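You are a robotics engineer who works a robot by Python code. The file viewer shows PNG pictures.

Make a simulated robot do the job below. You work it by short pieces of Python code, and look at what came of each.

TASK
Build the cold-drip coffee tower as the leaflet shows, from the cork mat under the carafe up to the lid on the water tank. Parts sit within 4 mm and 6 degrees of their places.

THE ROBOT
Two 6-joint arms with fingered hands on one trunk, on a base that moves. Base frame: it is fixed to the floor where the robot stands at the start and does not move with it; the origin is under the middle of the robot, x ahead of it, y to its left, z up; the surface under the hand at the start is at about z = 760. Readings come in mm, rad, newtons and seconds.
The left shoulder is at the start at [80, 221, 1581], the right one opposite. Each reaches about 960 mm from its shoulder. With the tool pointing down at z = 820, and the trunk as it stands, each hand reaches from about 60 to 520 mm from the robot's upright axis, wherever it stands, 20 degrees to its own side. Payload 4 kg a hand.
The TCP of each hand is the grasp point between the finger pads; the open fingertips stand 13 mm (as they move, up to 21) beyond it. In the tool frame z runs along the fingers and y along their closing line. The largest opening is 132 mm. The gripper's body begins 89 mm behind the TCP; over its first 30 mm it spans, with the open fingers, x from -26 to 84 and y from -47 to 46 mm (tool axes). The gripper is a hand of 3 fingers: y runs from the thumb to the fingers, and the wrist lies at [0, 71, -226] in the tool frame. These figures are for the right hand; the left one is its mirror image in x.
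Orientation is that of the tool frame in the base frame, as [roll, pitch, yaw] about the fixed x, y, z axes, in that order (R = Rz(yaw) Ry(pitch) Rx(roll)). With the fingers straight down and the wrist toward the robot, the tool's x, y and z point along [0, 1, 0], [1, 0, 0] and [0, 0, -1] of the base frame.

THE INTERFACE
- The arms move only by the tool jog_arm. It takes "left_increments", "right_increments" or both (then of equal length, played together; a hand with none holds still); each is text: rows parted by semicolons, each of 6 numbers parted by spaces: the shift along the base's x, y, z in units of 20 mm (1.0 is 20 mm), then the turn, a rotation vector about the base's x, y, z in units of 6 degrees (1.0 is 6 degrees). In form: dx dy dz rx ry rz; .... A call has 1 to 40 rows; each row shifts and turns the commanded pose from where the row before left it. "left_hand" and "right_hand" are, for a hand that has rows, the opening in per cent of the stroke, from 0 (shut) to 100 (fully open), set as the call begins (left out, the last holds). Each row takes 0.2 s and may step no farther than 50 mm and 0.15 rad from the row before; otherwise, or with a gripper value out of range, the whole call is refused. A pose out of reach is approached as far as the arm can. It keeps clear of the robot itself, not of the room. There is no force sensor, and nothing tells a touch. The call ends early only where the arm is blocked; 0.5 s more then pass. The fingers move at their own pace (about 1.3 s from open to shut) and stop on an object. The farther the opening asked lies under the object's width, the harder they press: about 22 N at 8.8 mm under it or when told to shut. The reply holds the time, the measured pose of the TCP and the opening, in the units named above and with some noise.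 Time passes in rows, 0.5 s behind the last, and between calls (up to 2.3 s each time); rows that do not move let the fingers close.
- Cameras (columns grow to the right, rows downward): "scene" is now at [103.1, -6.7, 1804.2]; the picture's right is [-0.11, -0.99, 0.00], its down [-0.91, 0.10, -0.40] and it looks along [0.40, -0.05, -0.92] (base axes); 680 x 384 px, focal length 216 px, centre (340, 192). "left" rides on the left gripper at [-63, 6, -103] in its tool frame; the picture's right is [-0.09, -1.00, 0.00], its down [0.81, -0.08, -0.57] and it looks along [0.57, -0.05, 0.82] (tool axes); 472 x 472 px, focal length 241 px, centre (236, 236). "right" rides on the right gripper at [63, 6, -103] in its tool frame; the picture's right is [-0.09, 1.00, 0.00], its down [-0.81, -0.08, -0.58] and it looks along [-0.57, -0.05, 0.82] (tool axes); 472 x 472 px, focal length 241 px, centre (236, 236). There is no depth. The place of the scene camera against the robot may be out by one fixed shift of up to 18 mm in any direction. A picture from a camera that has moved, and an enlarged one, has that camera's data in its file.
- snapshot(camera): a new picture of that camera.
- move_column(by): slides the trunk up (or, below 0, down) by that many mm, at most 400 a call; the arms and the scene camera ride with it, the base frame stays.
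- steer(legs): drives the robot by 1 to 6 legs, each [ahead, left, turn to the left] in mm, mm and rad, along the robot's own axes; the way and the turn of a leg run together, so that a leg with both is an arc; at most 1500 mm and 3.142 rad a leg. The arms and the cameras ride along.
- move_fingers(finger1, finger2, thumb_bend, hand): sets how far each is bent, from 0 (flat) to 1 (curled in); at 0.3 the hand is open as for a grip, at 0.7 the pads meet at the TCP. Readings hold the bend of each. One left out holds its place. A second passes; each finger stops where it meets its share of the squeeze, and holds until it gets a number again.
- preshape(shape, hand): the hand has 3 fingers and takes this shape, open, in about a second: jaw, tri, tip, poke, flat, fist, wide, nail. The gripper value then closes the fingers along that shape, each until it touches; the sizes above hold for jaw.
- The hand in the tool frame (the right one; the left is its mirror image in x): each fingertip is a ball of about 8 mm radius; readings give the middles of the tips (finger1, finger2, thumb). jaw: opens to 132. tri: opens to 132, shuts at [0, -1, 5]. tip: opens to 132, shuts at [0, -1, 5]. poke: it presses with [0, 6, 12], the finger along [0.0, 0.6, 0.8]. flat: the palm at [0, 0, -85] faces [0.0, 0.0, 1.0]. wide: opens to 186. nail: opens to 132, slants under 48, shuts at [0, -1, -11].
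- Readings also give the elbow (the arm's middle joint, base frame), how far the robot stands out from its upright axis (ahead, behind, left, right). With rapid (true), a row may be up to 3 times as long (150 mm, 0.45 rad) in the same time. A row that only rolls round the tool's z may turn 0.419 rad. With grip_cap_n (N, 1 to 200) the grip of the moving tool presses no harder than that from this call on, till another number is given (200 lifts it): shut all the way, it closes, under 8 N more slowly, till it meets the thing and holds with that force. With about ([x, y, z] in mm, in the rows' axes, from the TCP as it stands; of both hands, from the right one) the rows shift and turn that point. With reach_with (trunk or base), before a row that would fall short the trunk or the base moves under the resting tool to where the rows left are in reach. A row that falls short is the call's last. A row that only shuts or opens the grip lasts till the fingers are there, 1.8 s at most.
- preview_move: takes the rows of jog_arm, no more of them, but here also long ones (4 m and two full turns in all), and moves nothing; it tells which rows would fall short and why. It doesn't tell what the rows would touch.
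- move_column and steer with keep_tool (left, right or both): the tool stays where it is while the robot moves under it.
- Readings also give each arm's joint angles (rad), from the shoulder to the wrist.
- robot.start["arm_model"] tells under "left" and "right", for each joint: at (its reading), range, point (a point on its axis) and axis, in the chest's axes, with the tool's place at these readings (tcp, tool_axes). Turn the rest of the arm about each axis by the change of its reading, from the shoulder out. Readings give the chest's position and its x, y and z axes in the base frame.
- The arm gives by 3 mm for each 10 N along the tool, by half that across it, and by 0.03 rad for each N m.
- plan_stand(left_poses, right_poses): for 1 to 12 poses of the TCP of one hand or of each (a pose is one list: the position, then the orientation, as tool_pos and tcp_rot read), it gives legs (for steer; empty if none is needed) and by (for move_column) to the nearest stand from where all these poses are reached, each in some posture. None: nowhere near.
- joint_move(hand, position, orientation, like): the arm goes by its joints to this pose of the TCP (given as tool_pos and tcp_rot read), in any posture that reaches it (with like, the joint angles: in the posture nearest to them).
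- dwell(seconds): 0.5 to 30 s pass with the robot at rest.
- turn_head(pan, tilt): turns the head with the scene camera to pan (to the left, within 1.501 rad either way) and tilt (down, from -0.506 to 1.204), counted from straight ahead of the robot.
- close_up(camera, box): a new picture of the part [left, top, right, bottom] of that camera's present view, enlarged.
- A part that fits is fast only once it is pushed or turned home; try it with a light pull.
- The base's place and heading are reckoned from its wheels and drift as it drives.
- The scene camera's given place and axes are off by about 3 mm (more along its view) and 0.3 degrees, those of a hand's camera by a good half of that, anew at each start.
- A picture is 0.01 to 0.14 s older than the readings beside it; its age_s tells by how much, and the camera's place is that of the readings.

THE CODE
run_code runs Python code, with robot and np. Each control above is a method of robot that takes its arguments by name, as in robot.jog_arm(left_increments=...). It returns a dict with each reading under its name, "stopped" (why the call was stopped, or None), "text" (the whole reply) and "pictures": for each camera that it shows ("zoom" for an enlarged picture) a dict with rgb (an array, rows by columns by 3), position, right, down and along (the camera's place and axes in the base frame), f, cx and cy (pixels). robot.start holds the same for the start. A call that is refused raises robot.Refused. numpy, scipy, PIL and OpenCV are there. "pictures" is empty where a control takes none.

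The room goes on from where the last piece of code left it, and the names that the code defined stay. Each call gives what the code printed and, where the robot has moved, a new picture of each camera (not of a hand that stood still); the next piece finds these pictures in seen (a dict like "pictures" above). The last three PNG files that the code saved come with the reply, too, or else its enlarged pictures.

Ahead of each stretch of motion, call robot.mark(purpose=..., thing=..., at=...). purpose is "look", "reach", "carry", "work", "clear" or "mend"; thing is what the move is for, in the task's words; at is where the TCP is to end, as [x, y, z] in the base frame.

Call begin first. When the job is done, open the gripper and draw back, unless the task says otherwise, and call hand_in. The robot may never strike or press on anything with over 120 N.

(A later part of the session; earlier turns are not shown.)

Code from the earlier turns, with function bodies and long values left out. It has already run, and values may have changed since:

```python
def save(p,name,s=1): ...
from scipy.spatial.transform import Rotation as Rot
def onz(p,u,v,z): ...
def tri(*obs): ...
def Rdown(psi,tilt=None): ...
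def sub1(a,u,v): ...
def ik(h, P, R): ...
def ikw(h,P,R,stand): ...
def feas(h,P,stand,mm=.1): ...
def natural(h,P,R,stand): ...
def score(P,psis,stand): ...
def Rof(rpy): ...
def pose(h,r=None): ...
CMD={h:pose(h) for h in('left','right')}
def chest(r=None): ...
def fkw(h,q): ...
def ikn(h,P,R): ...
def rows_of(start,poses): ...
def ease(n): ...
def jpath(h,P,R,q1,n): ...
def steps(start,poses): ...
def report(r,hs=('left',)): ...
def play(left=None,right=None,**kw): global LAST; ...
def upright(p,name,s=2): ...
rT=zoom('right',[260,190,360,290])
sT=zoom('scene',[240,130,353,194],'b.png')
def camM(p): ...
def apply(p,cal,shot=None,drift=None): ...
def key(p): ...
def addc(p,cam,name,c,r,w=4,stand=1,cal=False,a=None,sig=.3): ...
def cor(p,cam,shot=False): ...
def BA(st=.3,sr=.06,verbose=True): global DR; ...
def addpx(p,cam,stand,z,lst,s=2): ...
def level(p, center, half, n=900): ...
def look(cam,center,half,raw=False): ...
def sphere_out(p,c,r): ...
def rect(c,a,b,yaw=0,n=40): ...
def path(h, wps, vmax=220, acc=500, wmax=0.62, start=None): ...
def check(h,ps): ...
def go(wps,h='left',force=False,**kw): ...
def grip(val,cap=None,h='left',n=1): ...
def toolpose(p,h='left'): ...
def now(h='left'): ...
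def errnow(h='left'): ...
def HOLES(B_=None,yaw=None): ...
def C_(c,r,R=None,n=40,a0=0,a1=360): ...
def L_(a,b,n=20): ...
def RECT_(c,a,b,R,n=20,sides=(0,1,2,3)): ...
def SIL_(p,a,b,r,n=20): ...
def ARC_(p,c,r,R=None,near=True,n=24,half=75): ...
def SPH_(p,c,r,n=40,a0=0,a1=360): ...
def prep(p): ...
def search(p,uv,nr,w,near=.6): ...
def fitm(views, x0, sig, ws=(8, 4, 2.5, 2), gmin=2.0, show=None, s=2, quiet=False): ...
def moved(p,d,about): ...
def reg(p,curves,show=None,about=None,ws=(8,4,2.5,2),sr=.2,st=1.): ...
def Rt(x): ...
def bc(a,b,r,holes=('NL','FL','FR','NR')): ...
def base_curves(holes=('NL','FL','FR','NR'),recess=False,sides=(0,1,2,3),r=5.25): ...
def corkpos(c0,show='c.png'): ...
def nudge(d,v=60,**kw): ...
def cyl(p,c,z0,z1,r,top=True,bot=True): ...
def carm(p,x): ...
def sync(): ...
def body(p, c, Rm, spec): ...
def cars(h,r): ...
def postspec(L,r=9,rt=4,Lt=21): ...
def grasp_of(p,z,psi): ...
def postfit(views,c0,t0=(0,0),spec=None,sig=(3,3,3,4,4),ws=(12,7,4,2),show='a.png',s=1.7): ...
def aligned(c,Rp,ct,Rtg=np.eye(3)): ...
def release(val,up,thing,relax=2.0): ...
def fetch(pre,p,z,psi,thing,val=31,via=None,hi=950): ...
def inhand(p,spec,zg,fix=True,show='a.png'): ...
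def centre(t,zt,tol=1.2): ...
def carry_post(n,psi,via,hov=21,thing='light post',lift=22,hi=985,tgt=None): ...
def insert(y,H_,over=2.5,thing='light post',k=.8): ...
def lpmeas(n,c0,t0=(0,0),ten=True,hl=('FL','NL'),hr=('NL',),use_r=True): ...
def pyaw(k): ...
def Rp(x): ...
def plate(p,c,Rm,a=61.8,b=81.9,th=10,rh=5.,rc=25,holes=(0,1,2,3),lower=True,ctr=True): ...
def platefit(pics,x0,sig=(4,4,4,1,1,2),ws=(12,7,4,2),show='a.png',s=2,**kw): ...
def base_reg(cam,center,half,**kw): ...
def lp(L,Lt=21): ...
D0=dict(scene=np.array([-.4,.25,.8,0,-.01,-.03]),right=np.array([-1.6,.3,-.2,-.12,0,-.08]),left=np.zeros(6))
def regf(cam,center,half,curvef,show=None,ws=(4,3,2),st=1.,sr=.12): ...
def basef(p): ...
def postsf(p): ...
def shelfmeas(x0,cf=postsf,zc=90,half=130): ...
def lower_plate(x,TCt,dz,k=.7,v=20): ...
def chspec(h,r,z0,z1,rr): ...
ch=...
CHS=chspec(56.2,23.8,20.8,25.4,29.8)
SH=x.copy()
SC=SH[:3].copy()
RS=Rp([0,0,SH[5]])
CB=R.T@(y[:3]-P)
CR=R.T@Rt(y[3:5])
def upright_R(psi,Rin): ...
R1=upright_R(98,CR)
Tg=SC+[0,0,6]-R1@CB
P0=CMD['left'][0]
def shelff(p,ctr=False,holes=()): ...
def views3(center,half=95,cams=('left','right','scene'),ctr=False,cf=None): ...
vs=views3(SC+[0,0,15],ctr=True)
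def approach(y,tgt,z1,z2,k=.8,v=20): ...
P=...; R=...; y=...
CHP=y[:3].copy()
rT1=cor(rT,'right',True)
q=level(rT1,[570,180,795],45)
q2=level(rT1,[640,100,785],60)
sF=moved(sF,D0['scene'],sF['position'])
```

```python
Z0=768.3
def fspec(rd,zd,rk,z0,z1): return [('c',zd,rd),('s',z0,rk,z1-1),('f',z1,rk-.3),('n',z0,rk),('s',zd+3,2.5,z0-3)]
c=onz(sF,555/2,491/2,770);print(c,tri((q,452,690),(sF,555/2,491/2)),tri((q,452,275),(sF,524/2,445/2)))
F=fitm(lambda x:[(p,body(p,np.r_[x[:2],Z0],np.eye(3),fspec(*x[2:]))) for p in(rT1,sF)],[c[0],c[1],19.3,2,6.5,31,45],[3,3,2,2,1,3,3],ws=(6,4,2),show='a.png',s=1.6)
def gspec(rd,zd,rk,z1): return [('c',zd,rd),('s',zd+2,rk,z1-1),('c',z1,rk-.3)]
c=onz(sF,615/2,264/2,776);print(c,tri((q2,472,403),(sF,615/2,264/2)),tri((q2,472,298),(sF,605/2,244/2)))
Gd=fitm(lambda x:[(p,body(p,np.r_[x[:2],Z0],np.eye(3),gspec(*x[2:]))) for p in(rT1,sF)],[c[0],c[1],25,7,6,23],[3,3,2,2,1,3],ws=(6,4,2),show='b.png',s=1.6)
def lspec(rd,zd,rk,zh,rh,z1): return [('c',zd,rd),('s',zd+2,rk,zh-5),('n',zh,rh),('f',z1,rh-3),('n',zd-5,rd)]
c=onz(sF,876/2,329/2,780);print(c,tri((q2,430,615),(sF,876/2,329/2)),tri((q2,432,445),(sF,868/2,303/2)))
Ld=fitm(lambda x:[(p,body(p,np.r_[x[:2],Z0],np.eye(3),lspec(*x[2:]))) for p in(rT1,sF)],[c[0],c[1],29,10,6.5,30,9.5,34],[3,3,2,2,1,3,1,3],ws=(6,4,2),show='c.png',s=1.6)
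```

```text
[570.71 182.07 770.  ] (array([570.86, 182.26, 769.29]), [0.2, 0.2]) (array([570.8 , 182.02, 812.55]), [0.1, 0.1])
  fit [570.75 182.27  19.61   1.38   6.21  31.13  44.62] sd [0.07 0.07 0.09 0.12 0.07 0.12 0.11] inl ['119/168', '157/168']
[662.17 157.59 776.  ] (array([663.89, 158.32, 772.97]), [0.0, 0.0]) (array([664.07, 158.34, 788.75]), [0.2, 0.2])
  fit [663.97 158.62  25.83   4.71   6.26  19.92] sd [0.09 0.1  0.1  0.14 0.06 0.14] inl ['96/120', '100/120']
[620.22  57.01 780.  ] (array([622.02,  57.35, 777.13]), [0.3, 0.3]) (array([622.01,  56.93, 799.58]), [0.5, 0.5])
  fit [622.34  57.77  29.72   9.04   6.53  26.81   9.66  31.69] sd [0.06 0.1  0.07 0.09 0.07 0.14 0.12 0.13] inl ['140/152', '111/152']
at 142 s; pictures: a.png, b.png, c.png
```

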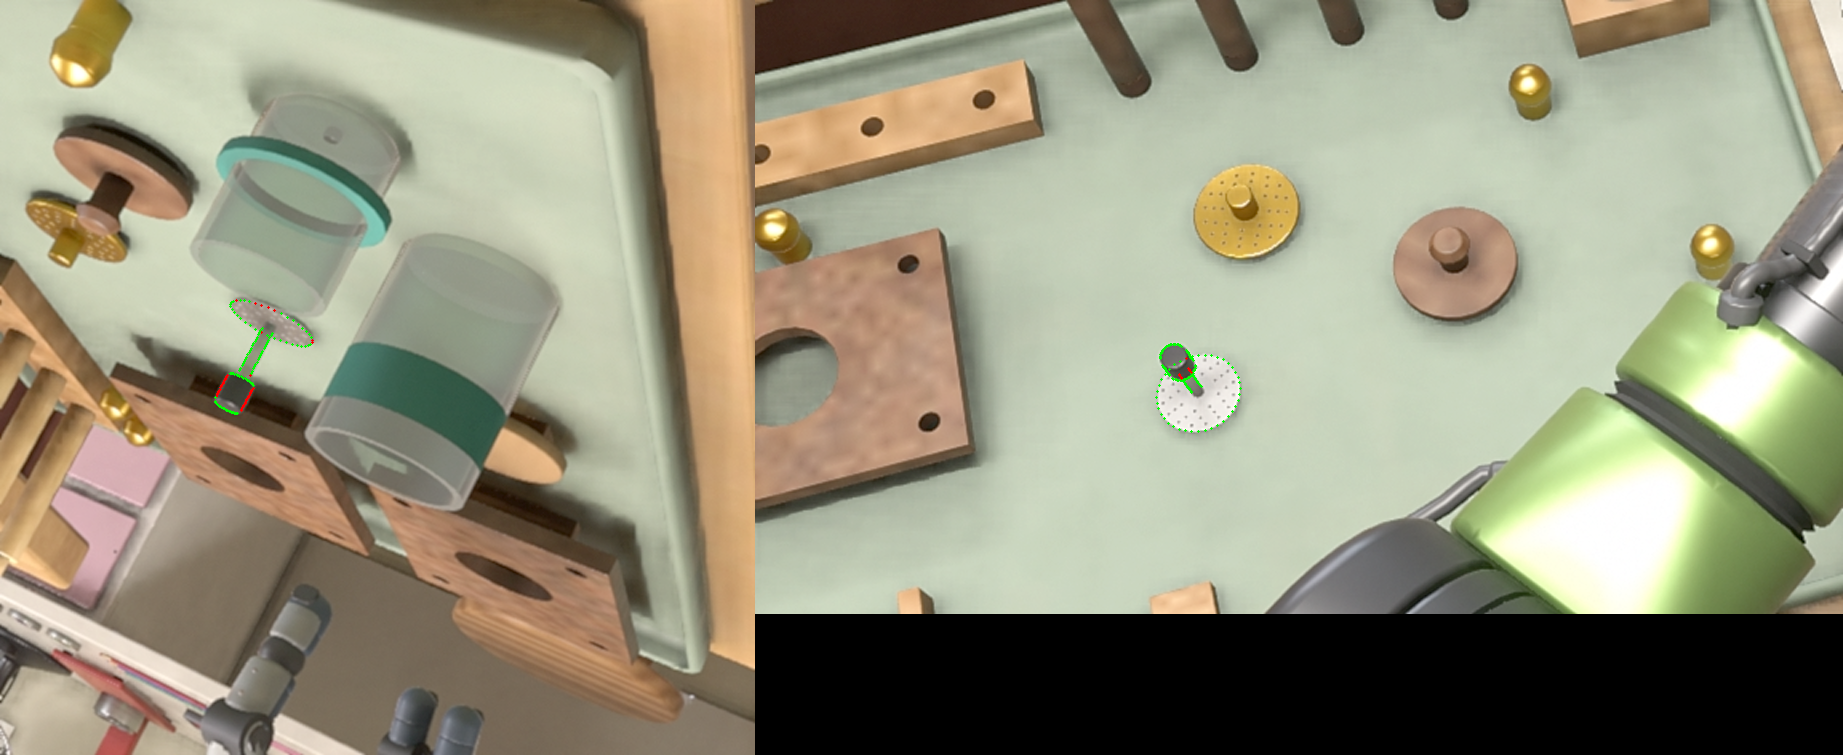

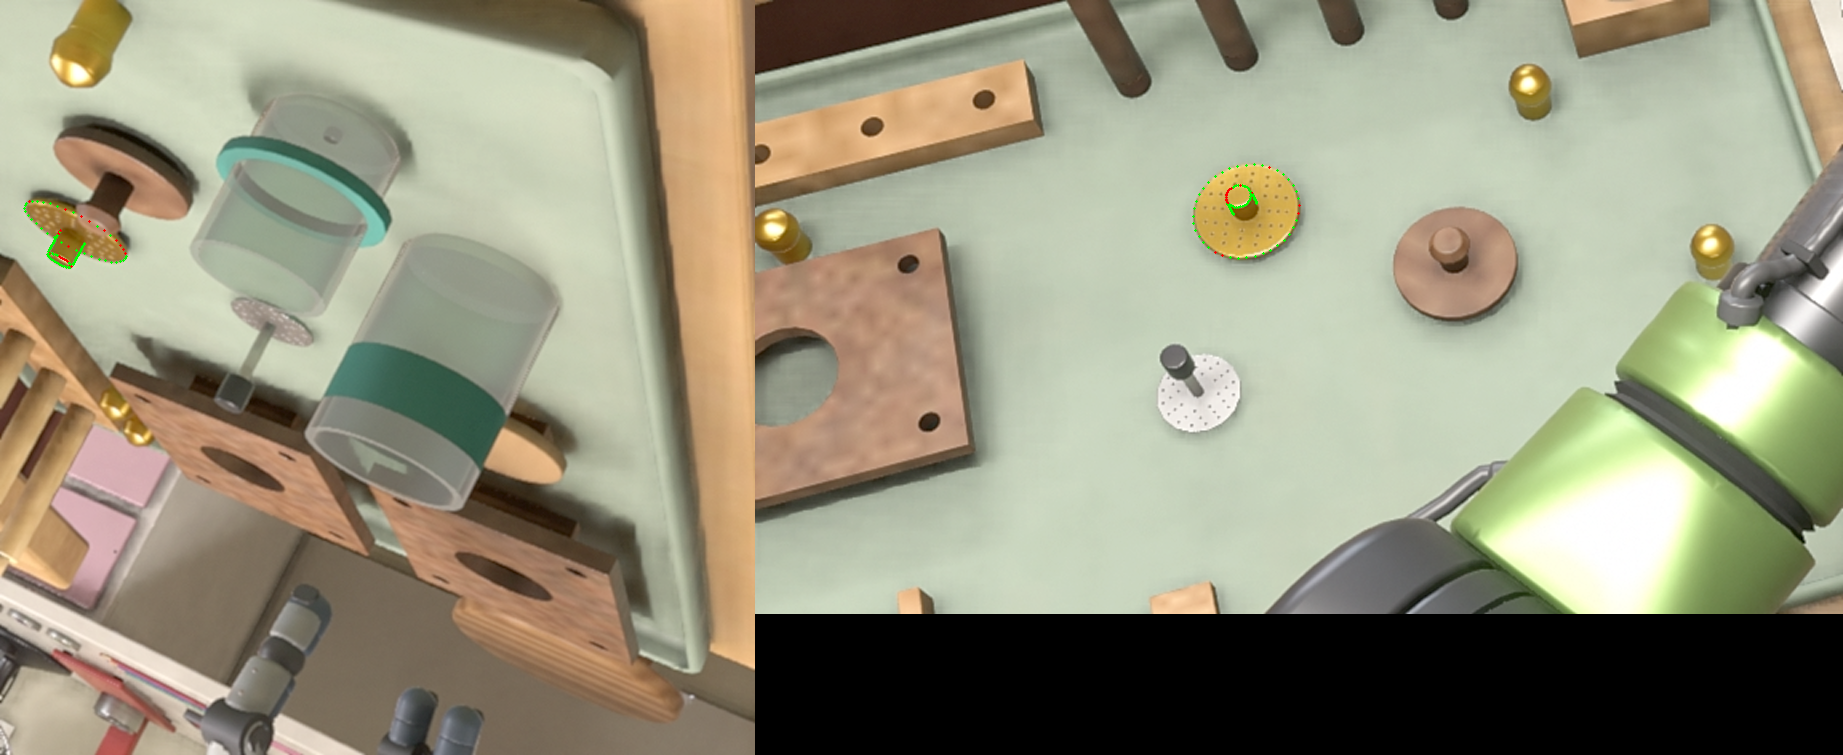

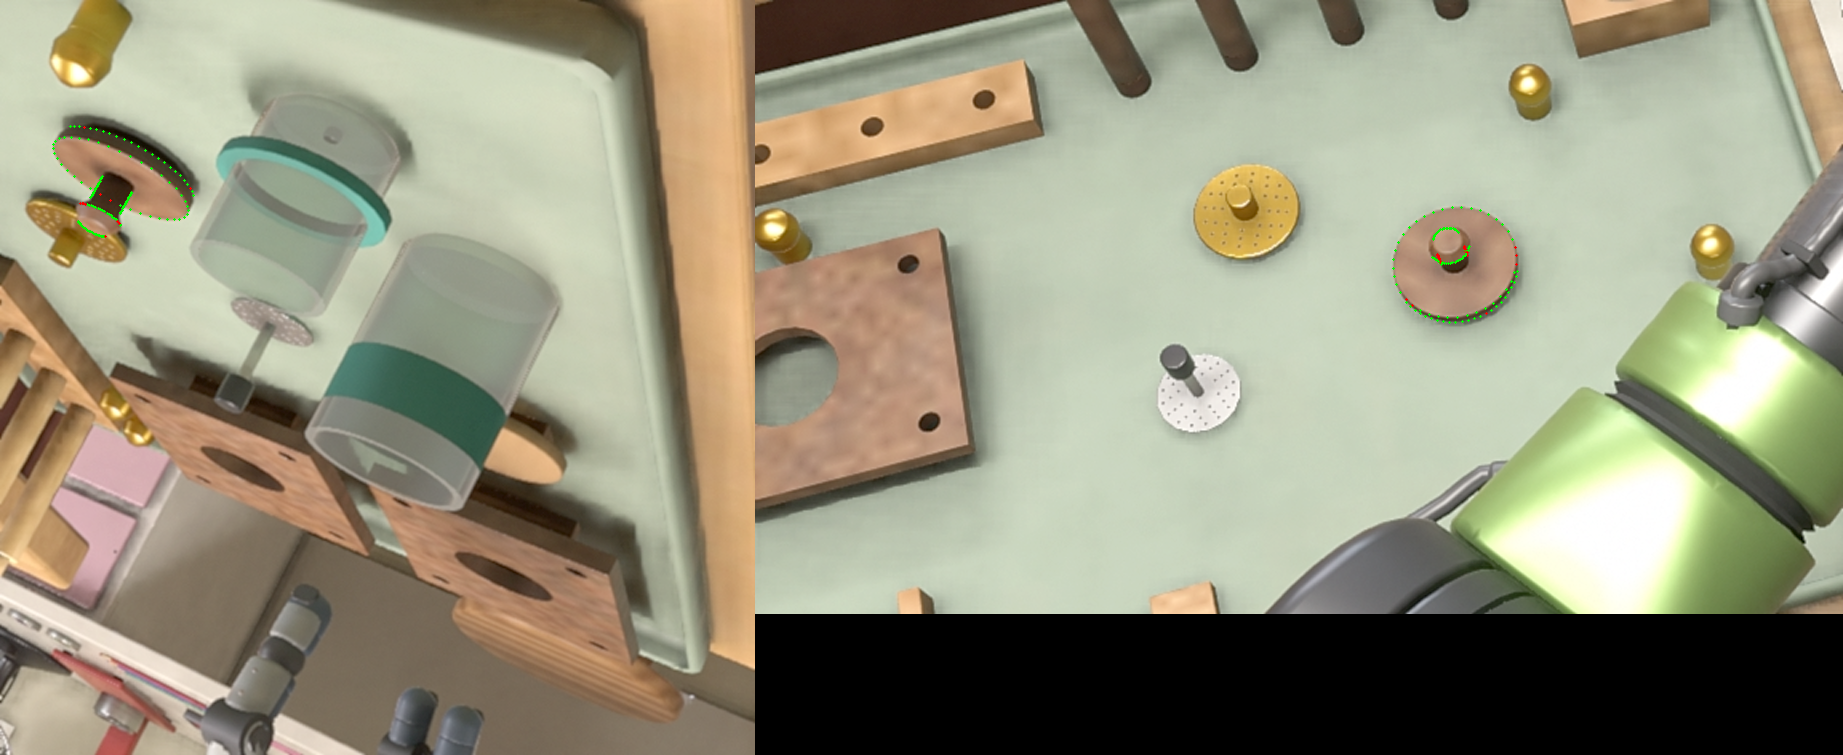

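```python
def letgo(val,up,thing,relax=1.0,wait=2,v=110):
    P0,R0_=CMD['left'];robot.mark(purpose='clear',thing=thing,at=(P0+[0,0,up]).tolist())
    ps=[(P0+[0,0,relax],R0_)]*wait;ps+=path('left',[(P0+[0,0,relax+6],None,45),(P0+[0,0,up],None,v)],start=ps[-1]);assert check('left',ps)
    return play(left=ps,left_hand=val)
r=letgo(48,36,'coffee chamber')
FP=np.r_[F[:2],Z0];FS=fspec(19.6,1.4,6.4,31,44.8);OFF=np.array([.2,3.2,0]);G=grasp_of(FP,Z0+39+4.6,125)
robot.mark(purpose='reach',thing='filter',at=G.tolist())
r=go([([555,-130,965],Rdown(103),None,60),([G[0],G[1],860],Rdown(125),None,30),(G+[0,0,22],None,110)],left_hand=24)
P,R=errnow()
y=postfit([look('left',FP+[0,0,25],45)],FP,spec=FS,sig=(3,3,1.5,.3,.3),ws=(16,9,4,2),show='b.png');t=R.T@(y[:3]+[0,0,39]-P);print('in tool',t,r['left_fingertips'])
vs=views3(SC+[0,0,15],cams=('right','scene'))
yc=postfit(vs,CHP,spec=[CHS[0],('c',56.2,20.9),CHS[2]]+CHS[4:],ws=(5,3,2),s=1.7);print('chamber',yc[:3]-SC,yc[3:5])
```

```text
rows 5 margin 0.54 at 4 reach 625 step [18.41  0.  ]
left t 143.0 pos [ 550.8 -278.1  963.5] err [1.4  1.71 0.85] rot err deg [ 0.17  0.24 -0.23] w 62.4 chest z 1452.1 stopped None
rows 14 margin 0.54 at 0 reach 600 step [43.22  0.06]
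left t 146.7 pos [573.3 180.9 833.1] err [ 0.55  1.13 -0.8 ] rot err deg [-0.04  0.32 -0.25] w 31.3 chest z 1452.1 stopped None
now [572.75 179.76 832.79] err [ 0.   -0.   -1.11] rot [ 0.03  0.36 -0.19]
  fit [569.49 181.65 767.41  -0.02   0.03] sd [0.08 0.06 0.21 0.08 0.09] inl ['114/168']
in tool [ 1.47  3.3  26.4 ] [[-11.9, 23.6, 4.2], [12.6, 23.9, 5.1], [-0.4, -24.6, 3.6]]
  fit [-0.85  0.27  0.55 -0.1   0.08 -0.13] sd [0.37 0.38 0.39 0.04 0.05 0.06] inl ['169/180']
   right shift at target [-0.26 -0.24 -0.25]
  fit [-1.27  0.31  1.07 -0.01 -0.05 -0.  ] sd [0.77 0.83 0.7  0.06 0.06 0.05] inl ['175/180']
   scene shift at target [-0.65  0.22  1.41]
  fit [ 546.49 -276.5   880.22    0.12    0.01] sd [0.09 0.1  0.04 0.1  0.11] inl ['129/184', '173/184']
chamber [ -1.07   1.15 -20.17] [0.12 0.01]
at 147 s; pictures: scene, left, b.png, a.png
```

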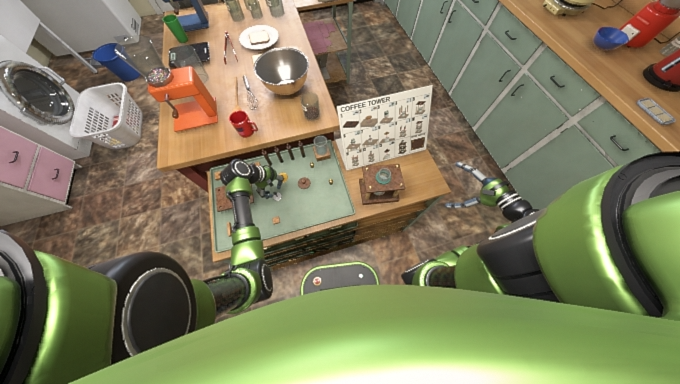

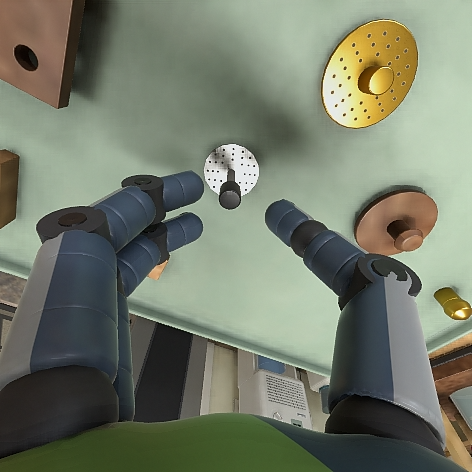

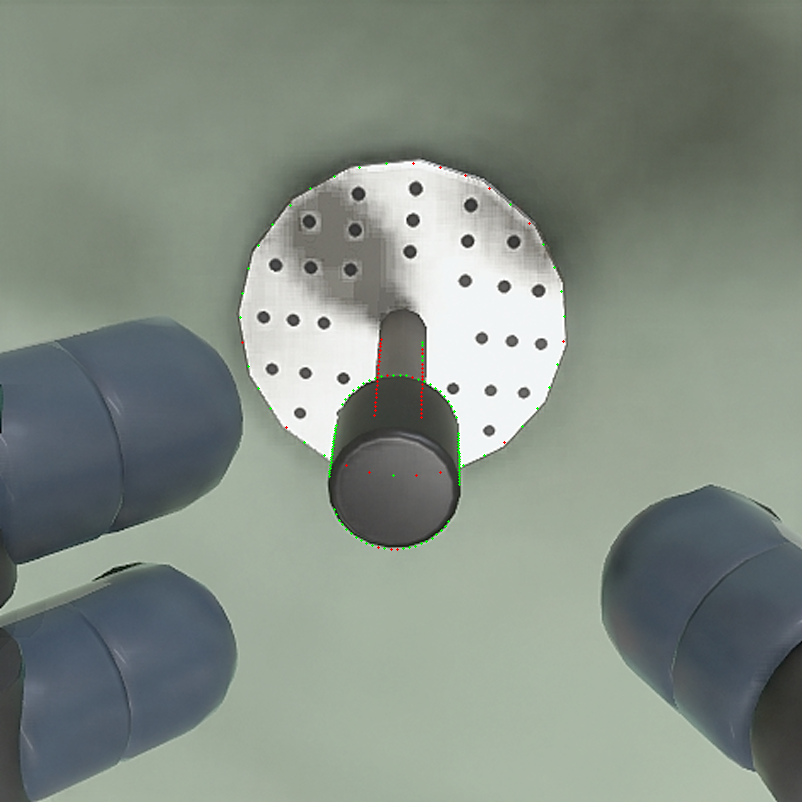

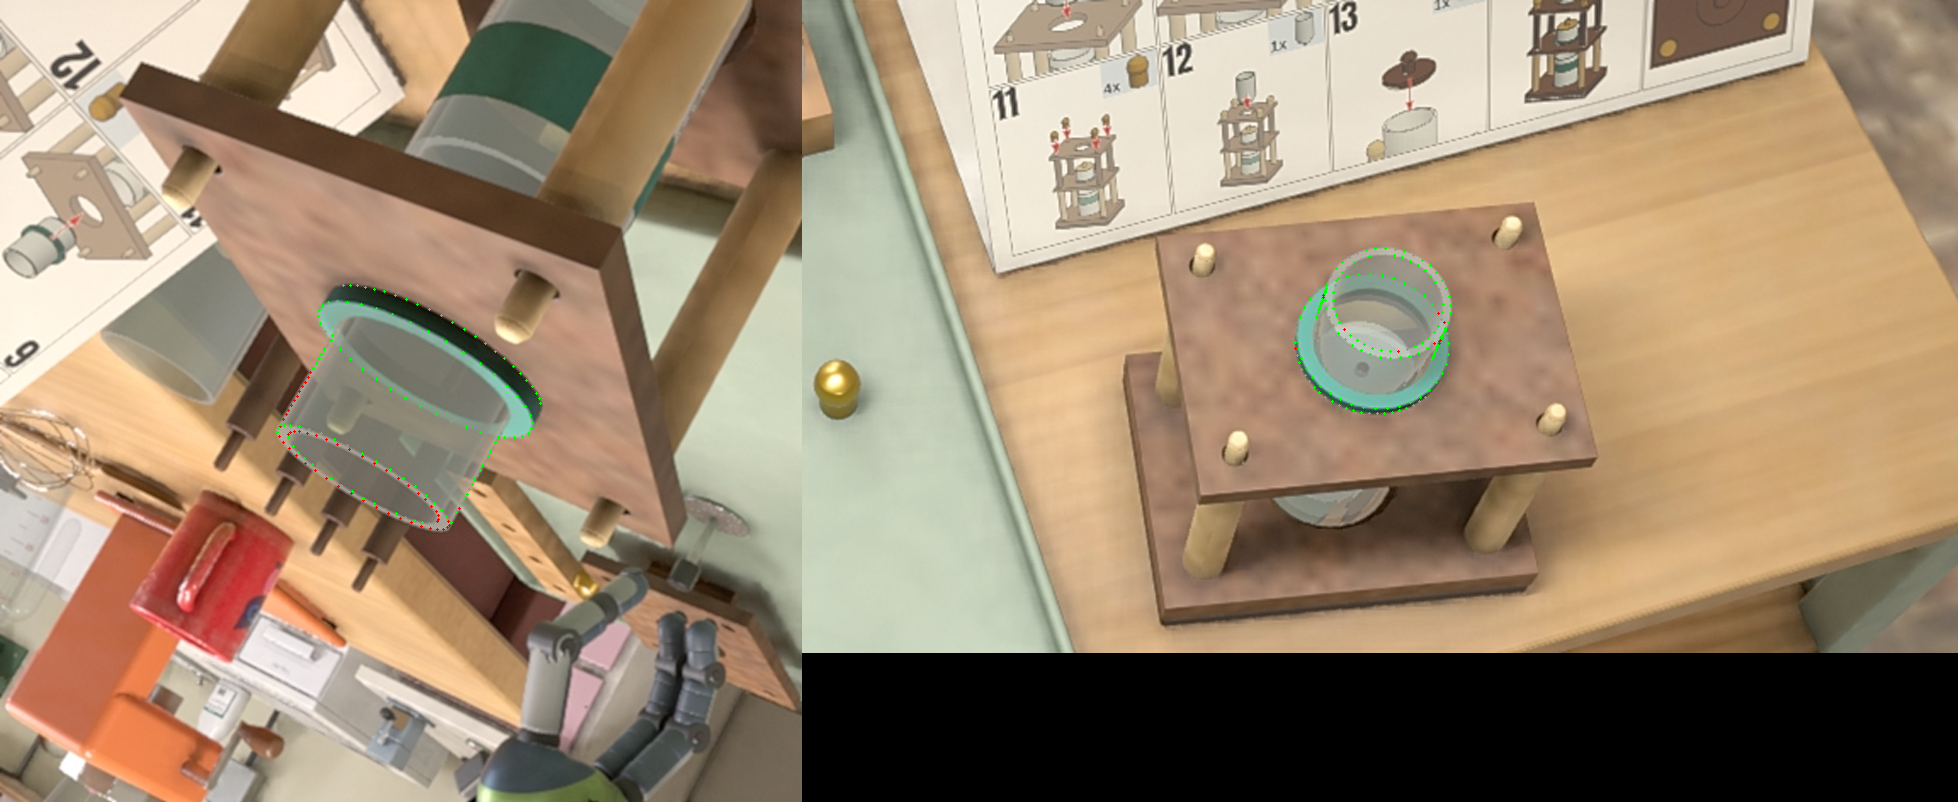

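```python
CHP=yc[:3].copy()
r=nudge(R@np.array([1.0,0.2,t[2]-4.5]),50);P,R=errnow()
y=postfit([look('left',FP+[0,0,25],45)],y[:3],spec=FS,sig=(3,3,1.5,.3,.3),ws=(12,7,4,2),show='b.png');t=R.T@(y[:3]+[0,0,39]-P);print('in tool',t)
if abs(t[0])<1.5 and abs(t[1]-3.2)<2:
    r=grip(0,cap=5);P,R=errnow()
    y=postfit([look('left',FP+[0,0,25],45)],y[:3],spec=FS,sig=(3,3,1.5,5,5),ws=(16,9,4,2),show='a.png');t=R.T@(y[:3]+Rt(y[3:5])@[0,0,39]-P);print('in tool',t)
```

```text
rows 3 margin 0.67 at 0 reach 575 step [8.97 0.  ]
left t 147.8 pos [571.9 180.3 811.3] err [ 0.22  0.93 -0.71] rot err deg [-0.04  0.32 -0.25] w 31.3 chest z 1452.1 stopped None
now [572.15 180.82 811.01] err [ 0.48  1.45 -1.  ] rot [ 0.08  0.43 -0.14]
  fit [570.41 183.39 767.28  -0.06   0.12] sd [0.08 0.06 0.18 0.08 0.1 ] inl ['95/168']
in tool [-0.06  3.08  4.75]
left t 149.5 pos [571.8 180.3 811.3] err [ 0.12  0.93 -0.71] rot err deg [-0.04  0.32 -0.25] w 0.6 chest z 1452.1 stopped None
tips [[-11.7, 9.2, 4.9], [12.0, 9.0, 5.9], [0.3, -9.1, 4.1]] [0.69, 0.7, 0.7]
now [572.05 180.84 811.1 ] err [ 0.37  1.47 -0.9 ] rot [ 0.09  0.43 -0.16]
  fit [569.67 183.51 764.91  -0.35  -2.22] sd [0.09 0.09 0.29 0.13 0.19] inl ['71/168']
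in tool [1.49 4.57 7.25]
at 150 s; pictures: scene, left, b.png, a.png
```

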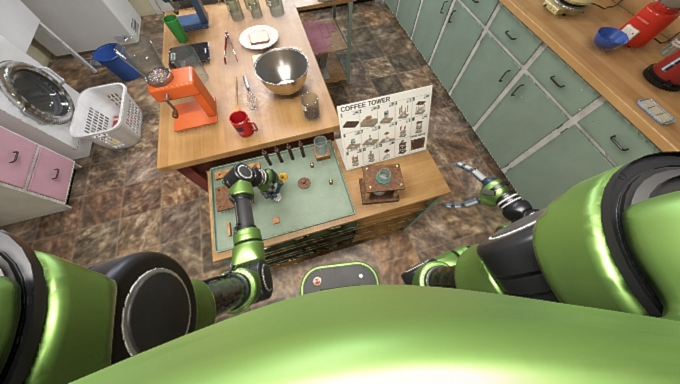

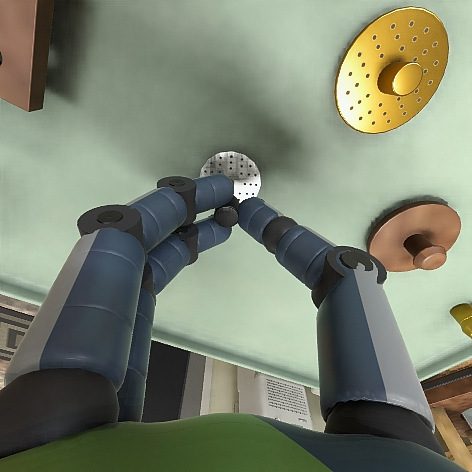

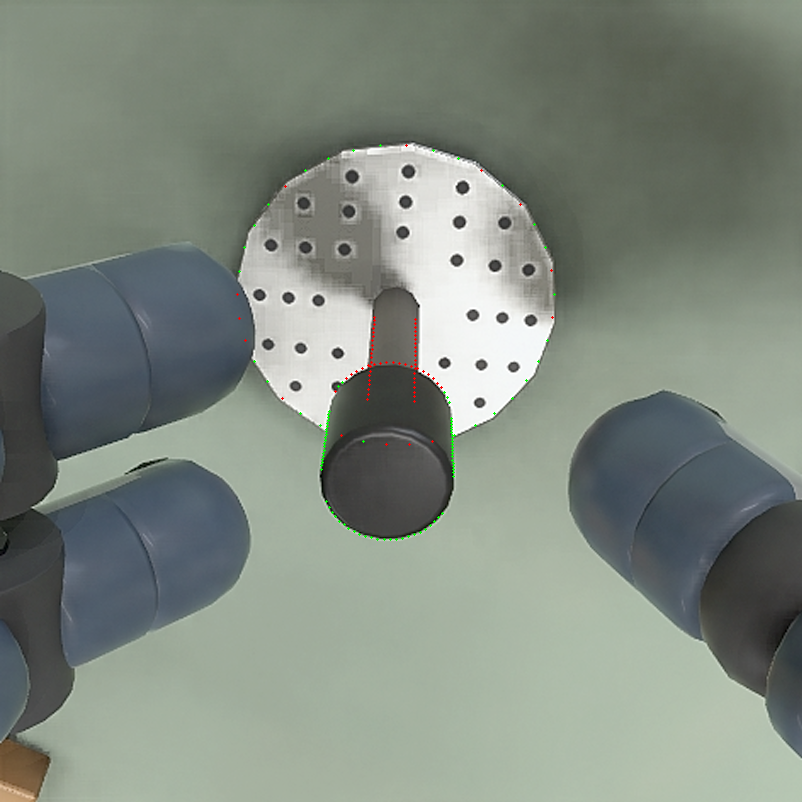

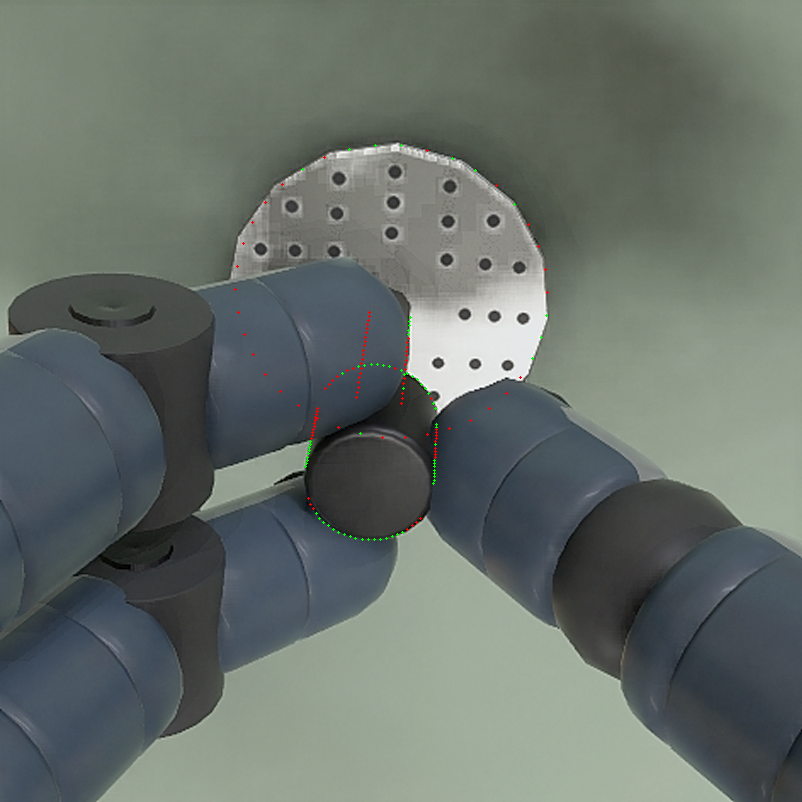

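```python
FB=np.array([0,4,43.7]);R1=Rdown(98);RIM=CHP+[0,0,56.2];Tg=RIM+[0,0,7]-R1@FB;P0=CMD['left'][0]
robot.mark(purpose='carry',thing='filter',at=(Tg-[0,0,35]).tolist())
r=go([(P0+[0,0,12],None,60),([P0[0],P0[1]-20,900],None,None,40),([555,-140,1005],Rdown(103),None,60),([Tg[0],Tg[1],1005],R1,None,15),(Tg,None,60)]);print(r['left_fingertips']);P,R=errnow()
def chf(p): return shelff(p)+body(p,CHP,np.eye(3),[('n',25.2,29.8),('n',20.4,29.8)])
vs=views3(SC+[0,0,45],cf=chf)
FS2=[('c',1.4,19.6),('s',4,2.6,29),('f',44.8,6.1),('n',0,19.6)]
y=postfit(vs,P+R@FB,spec=FS2,sig=(3,3,3,6,6),ws=(12,7,4,2),s=1.2);print('bottom - rim',y[:3]-RIM,y[3:5])
q=level(look('right',RIM+[0,0,20],45),RIM+[0,0,20],45,800);save(q,'b.png')
```

```text
rows 16 margin 0.47 at 9 reach 593 step [43.97  0.06]
left t 154.0 pos [ 546.6 -277.3  985.9] err [-0.44  3.16 -1.22] rot err deg [-0.16  0.09  0.23] w 1.1 chest z 1453.7 stopped None
[[-12.2, 9.9, 4.9], [12.7, 9.3, 5.1], [0.3, -9.1, 4.1]]
now [ 547.84 -278.7   984.94] err [ 0.8   1.76 -2.18] rot [0.01 0.13 0.1 ]
  fit [-0.87  0.51  1.38 -0.1   0.09 -0.04] sd [0.4  0.44 0.22 0.12 0.12 0.08] inl ['120/168']
   left shift at target [-1.1   0.32  1.5 ]
  fit [-0.98 -1.35  0.17 -0.09  0.02 -0.08] sd [0.37 0.37 0.39 0.04 0.05 0.06] inl ['203/228']
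   right shift at target [-0.57 -1.66 -0.39]
  fit [-1.17  0.71  1.44 -0.02 -0.03 -0.03] sd [0.81 0.83 0.7  0.06 0.06 0.06] inl ['203/228']
   scene shift at target [-0.87  0.24  1.73]
  fit [ 545.65 -274.54  942.99   -1.64    1.14] sd [0.08 0.08 0.05 0.16 0.16] inl ['80/128', '49/128', '80/128']
bottom - rim [-0.84  1.96  6.56] [-1.64  1.14]
at 154 s; pictures: scene, left, a.png, b.png
```

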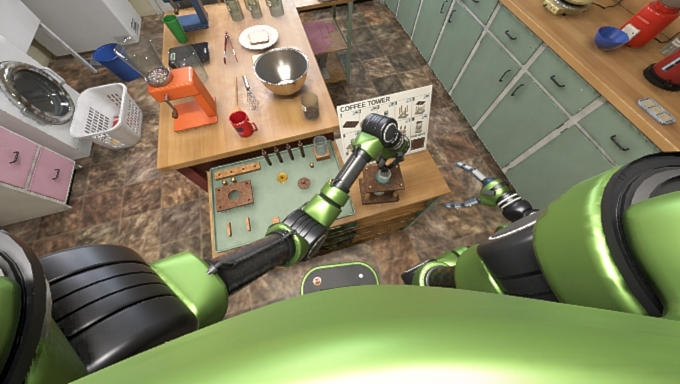

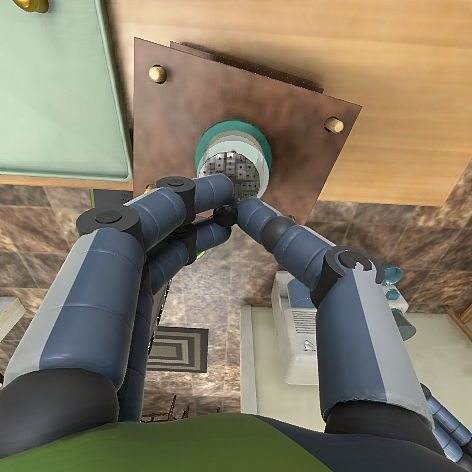

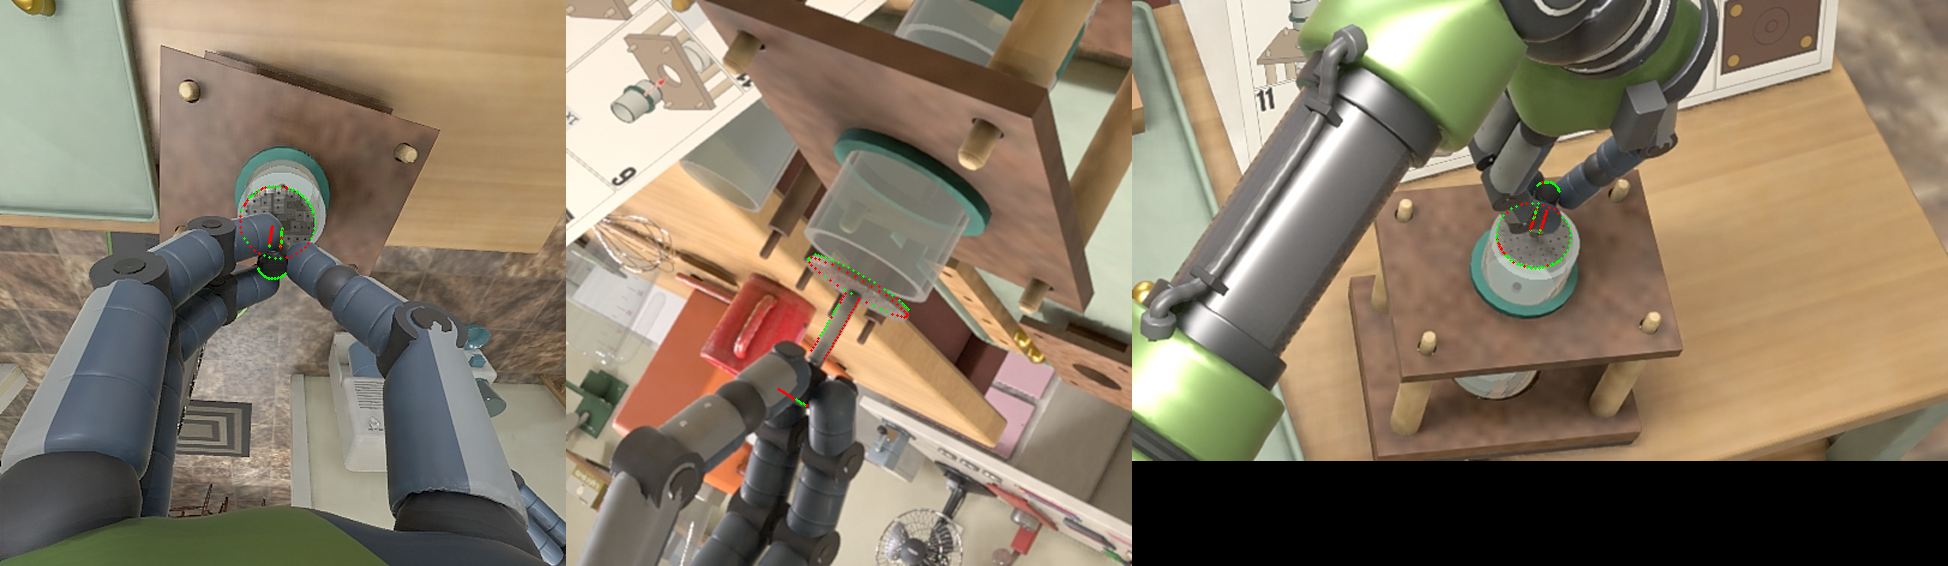

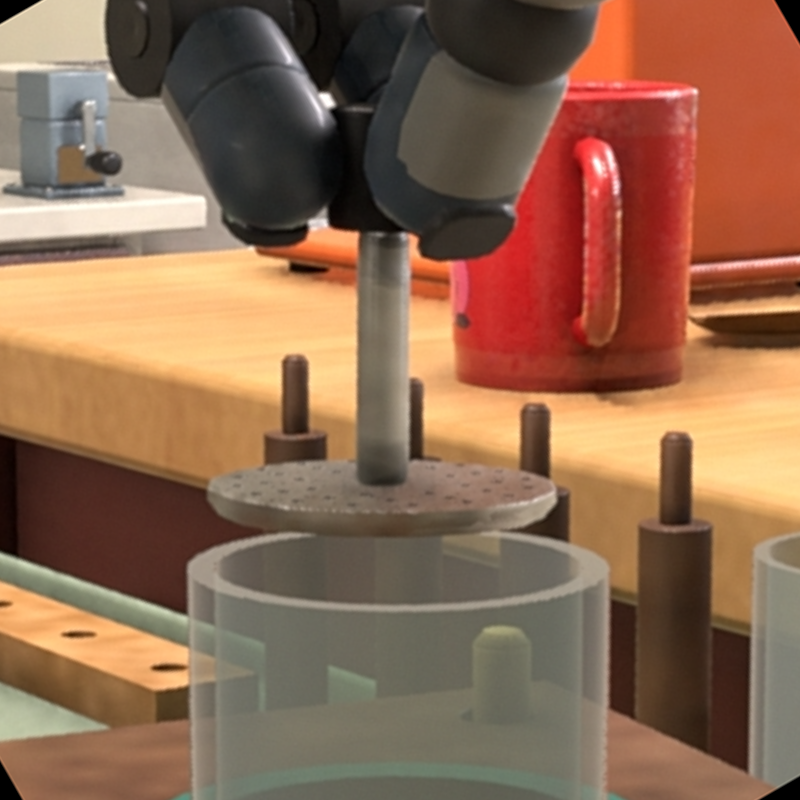

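```python
y[3:5]*=.5
P,R=approach(y,RIM,3,-5,k=.8,v=15)
FS2=[('c',2.6,19.6),('s',5,2.9,29),('f',44.8,6.1)]
y=postfit(views3(SC+[0,0,45],cf=chf),RIM-[0,0,5],spec=FS2,sig=(3,3,3,6,6),ws=(10,6,4,2),s=1.2);print('bottom - rim',y[:3]-RIM,y[3:5])
q=level(look('right',RIM+[0,0,10],45),RIM+[0,0,10],45,800);save(q,'b.png')
```

```text
rows 5 margin 0.52 at 0 reach 599 step [2.64 0.01]
left t 155.3 pos [ 547.1 -281.8  976.4] err [-0.2   0.83  0.88] rot err deg [ 0.04  0.05 -0.17] w 1.1 chest z 1453.7 stopped None
now [ 548.32 -283.3   975.89] err [ 1.02 -0.67  0.37] rot [ 0.14  0.12 -0.18]
  fit [-0.99  1.03  0.85  0.04  0.11 -0.06] sd [0.38 0.43 0.21 0.12 0.12 0.08] inl ['129/168']
   left shift at target [-1.26  1.2   0.96]
  fit [-0.99 -1.29  0.12 -0.09  0.02 -0.08] sd [0.37 0.37 0.39 0.04 0.05 0.06] inl ['204/228']
   right shift at target [-0.57 -1.61 -0.45]
  fit [-1.08  0.74  1.31 -0.02 -0.03 -0.04] sd [0.81 0.83 0.71 0.06 0.06 0.06] inl ['198/228']
   scene shift at target [-0.83  0.26  1.58]
  fit [ 546.62 -277.24  933.     -0.16   -0.05] sd [0.08 0.09 0.06 0.17 0.17] inl ['62/104', '65/104', '41/104']
bottom - rim [ 0.14 -0.74 -3.43] [-0.16 -0.05]
at 155 s; pictures: scene, left, a.png, b.png
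```

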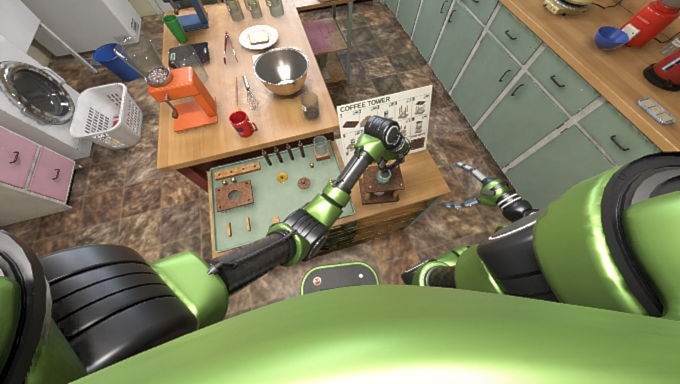

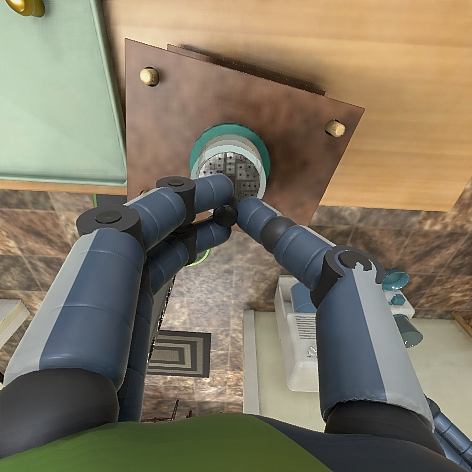

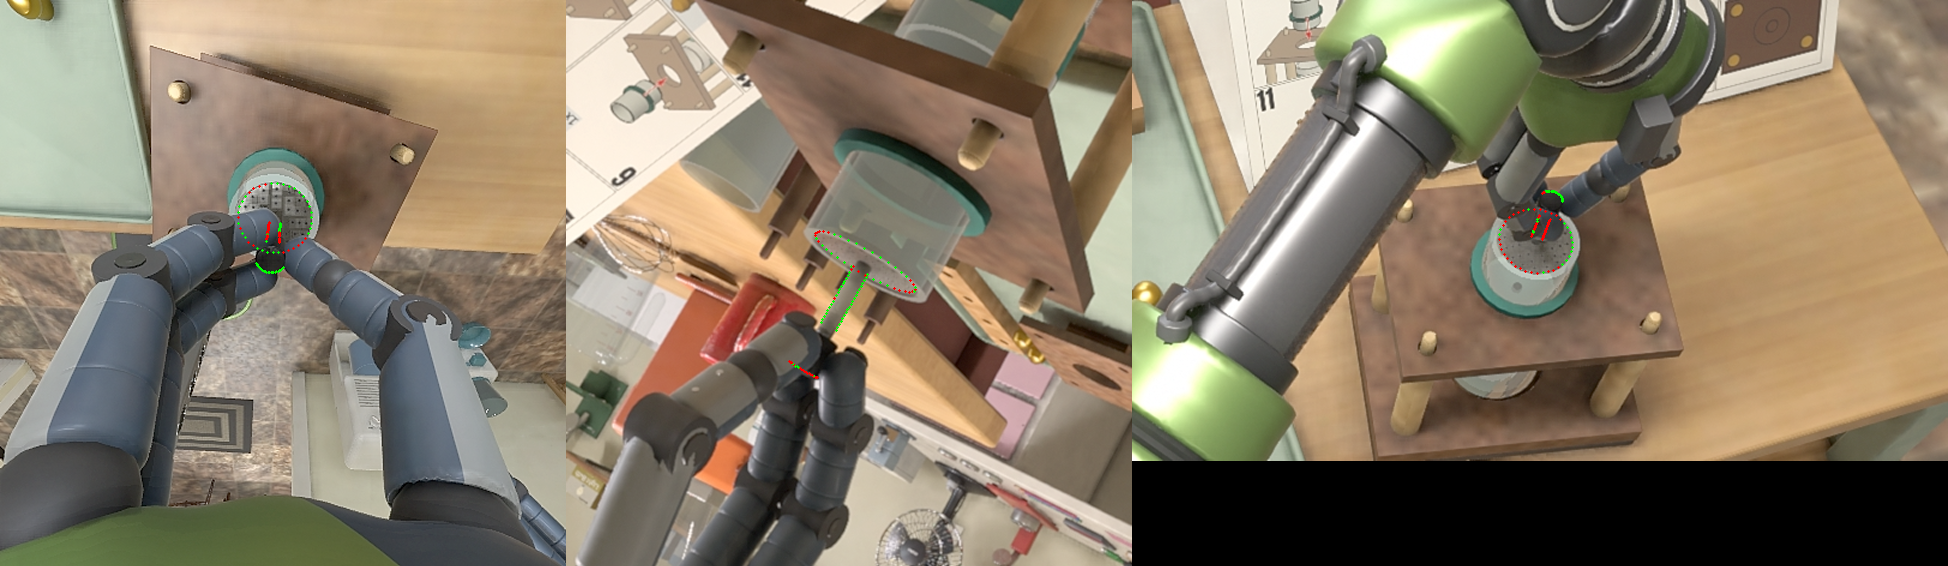

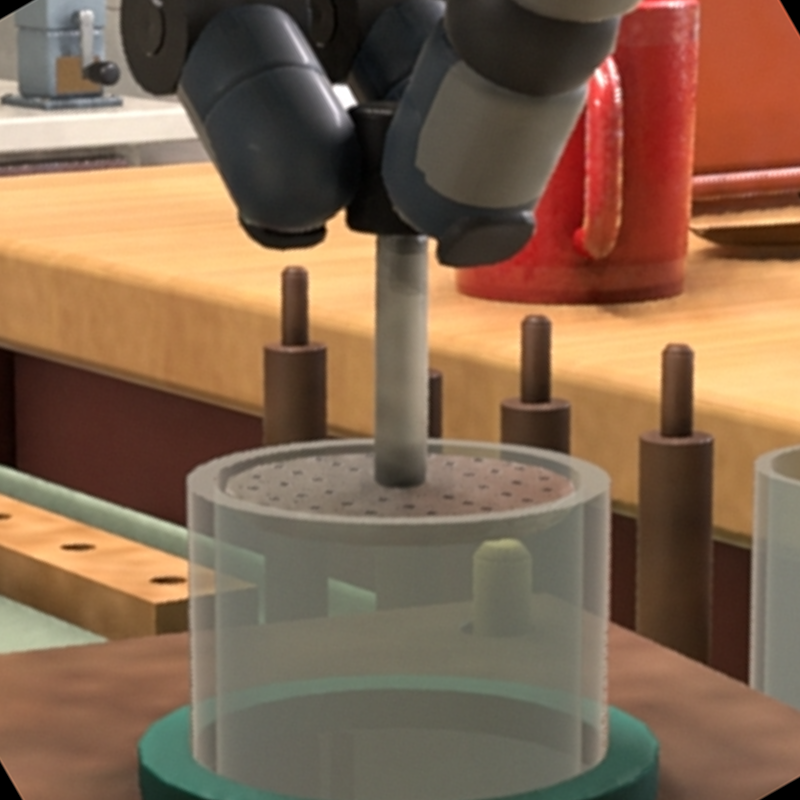

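```python
r=nudge([0,.3,-23],35);errnow()
q=level(look('right',RIM+[0,0,0],45),RIM+[0,0,0],45,800);save(q,'a.png')
robot.mark(purpose='clear',thing='filter',at=CMD['left'][0].tolist())
r=grip(24)
q=level(look('right',RIM+[0,0,-10],55),RIM+[0,0,-10],55,800);save(q,'b.png')
save(look('left',RIM+[0,0,-10],40),'c.png',2)
```

```text
rows 4 margin 0.53 at 0 reach 609 step [6.36 0.  ]
left t 156.6 pos [ 548.7 -279.7  952.4] err [ 1.4   2.63 -0.12] rot err deg [ 0.03  0.11 -0.17] w 1.1 chest z 1453.7 stopped None
now [ 548.52 -281.24  953.18] err [1.22 1.09 0.67] rot [ 0.18  0.12 -0.16]
left t 157.5 pos [ 548.8 -279.6  952.7] err [1.5  2.73 0.18] rot err deg [ 0.04  0.05 -0.17] w 31.2 chest z 1453.7 stopped None
tips [[-11.8, 24.8, 5.5], [11.7, 23.8, 5.3], [-0.4, -24.9, 4.6]] [0.61, 0.6, 0.61]
at 158 s; pictures: scene, left, a.png, b.png, c.png
```

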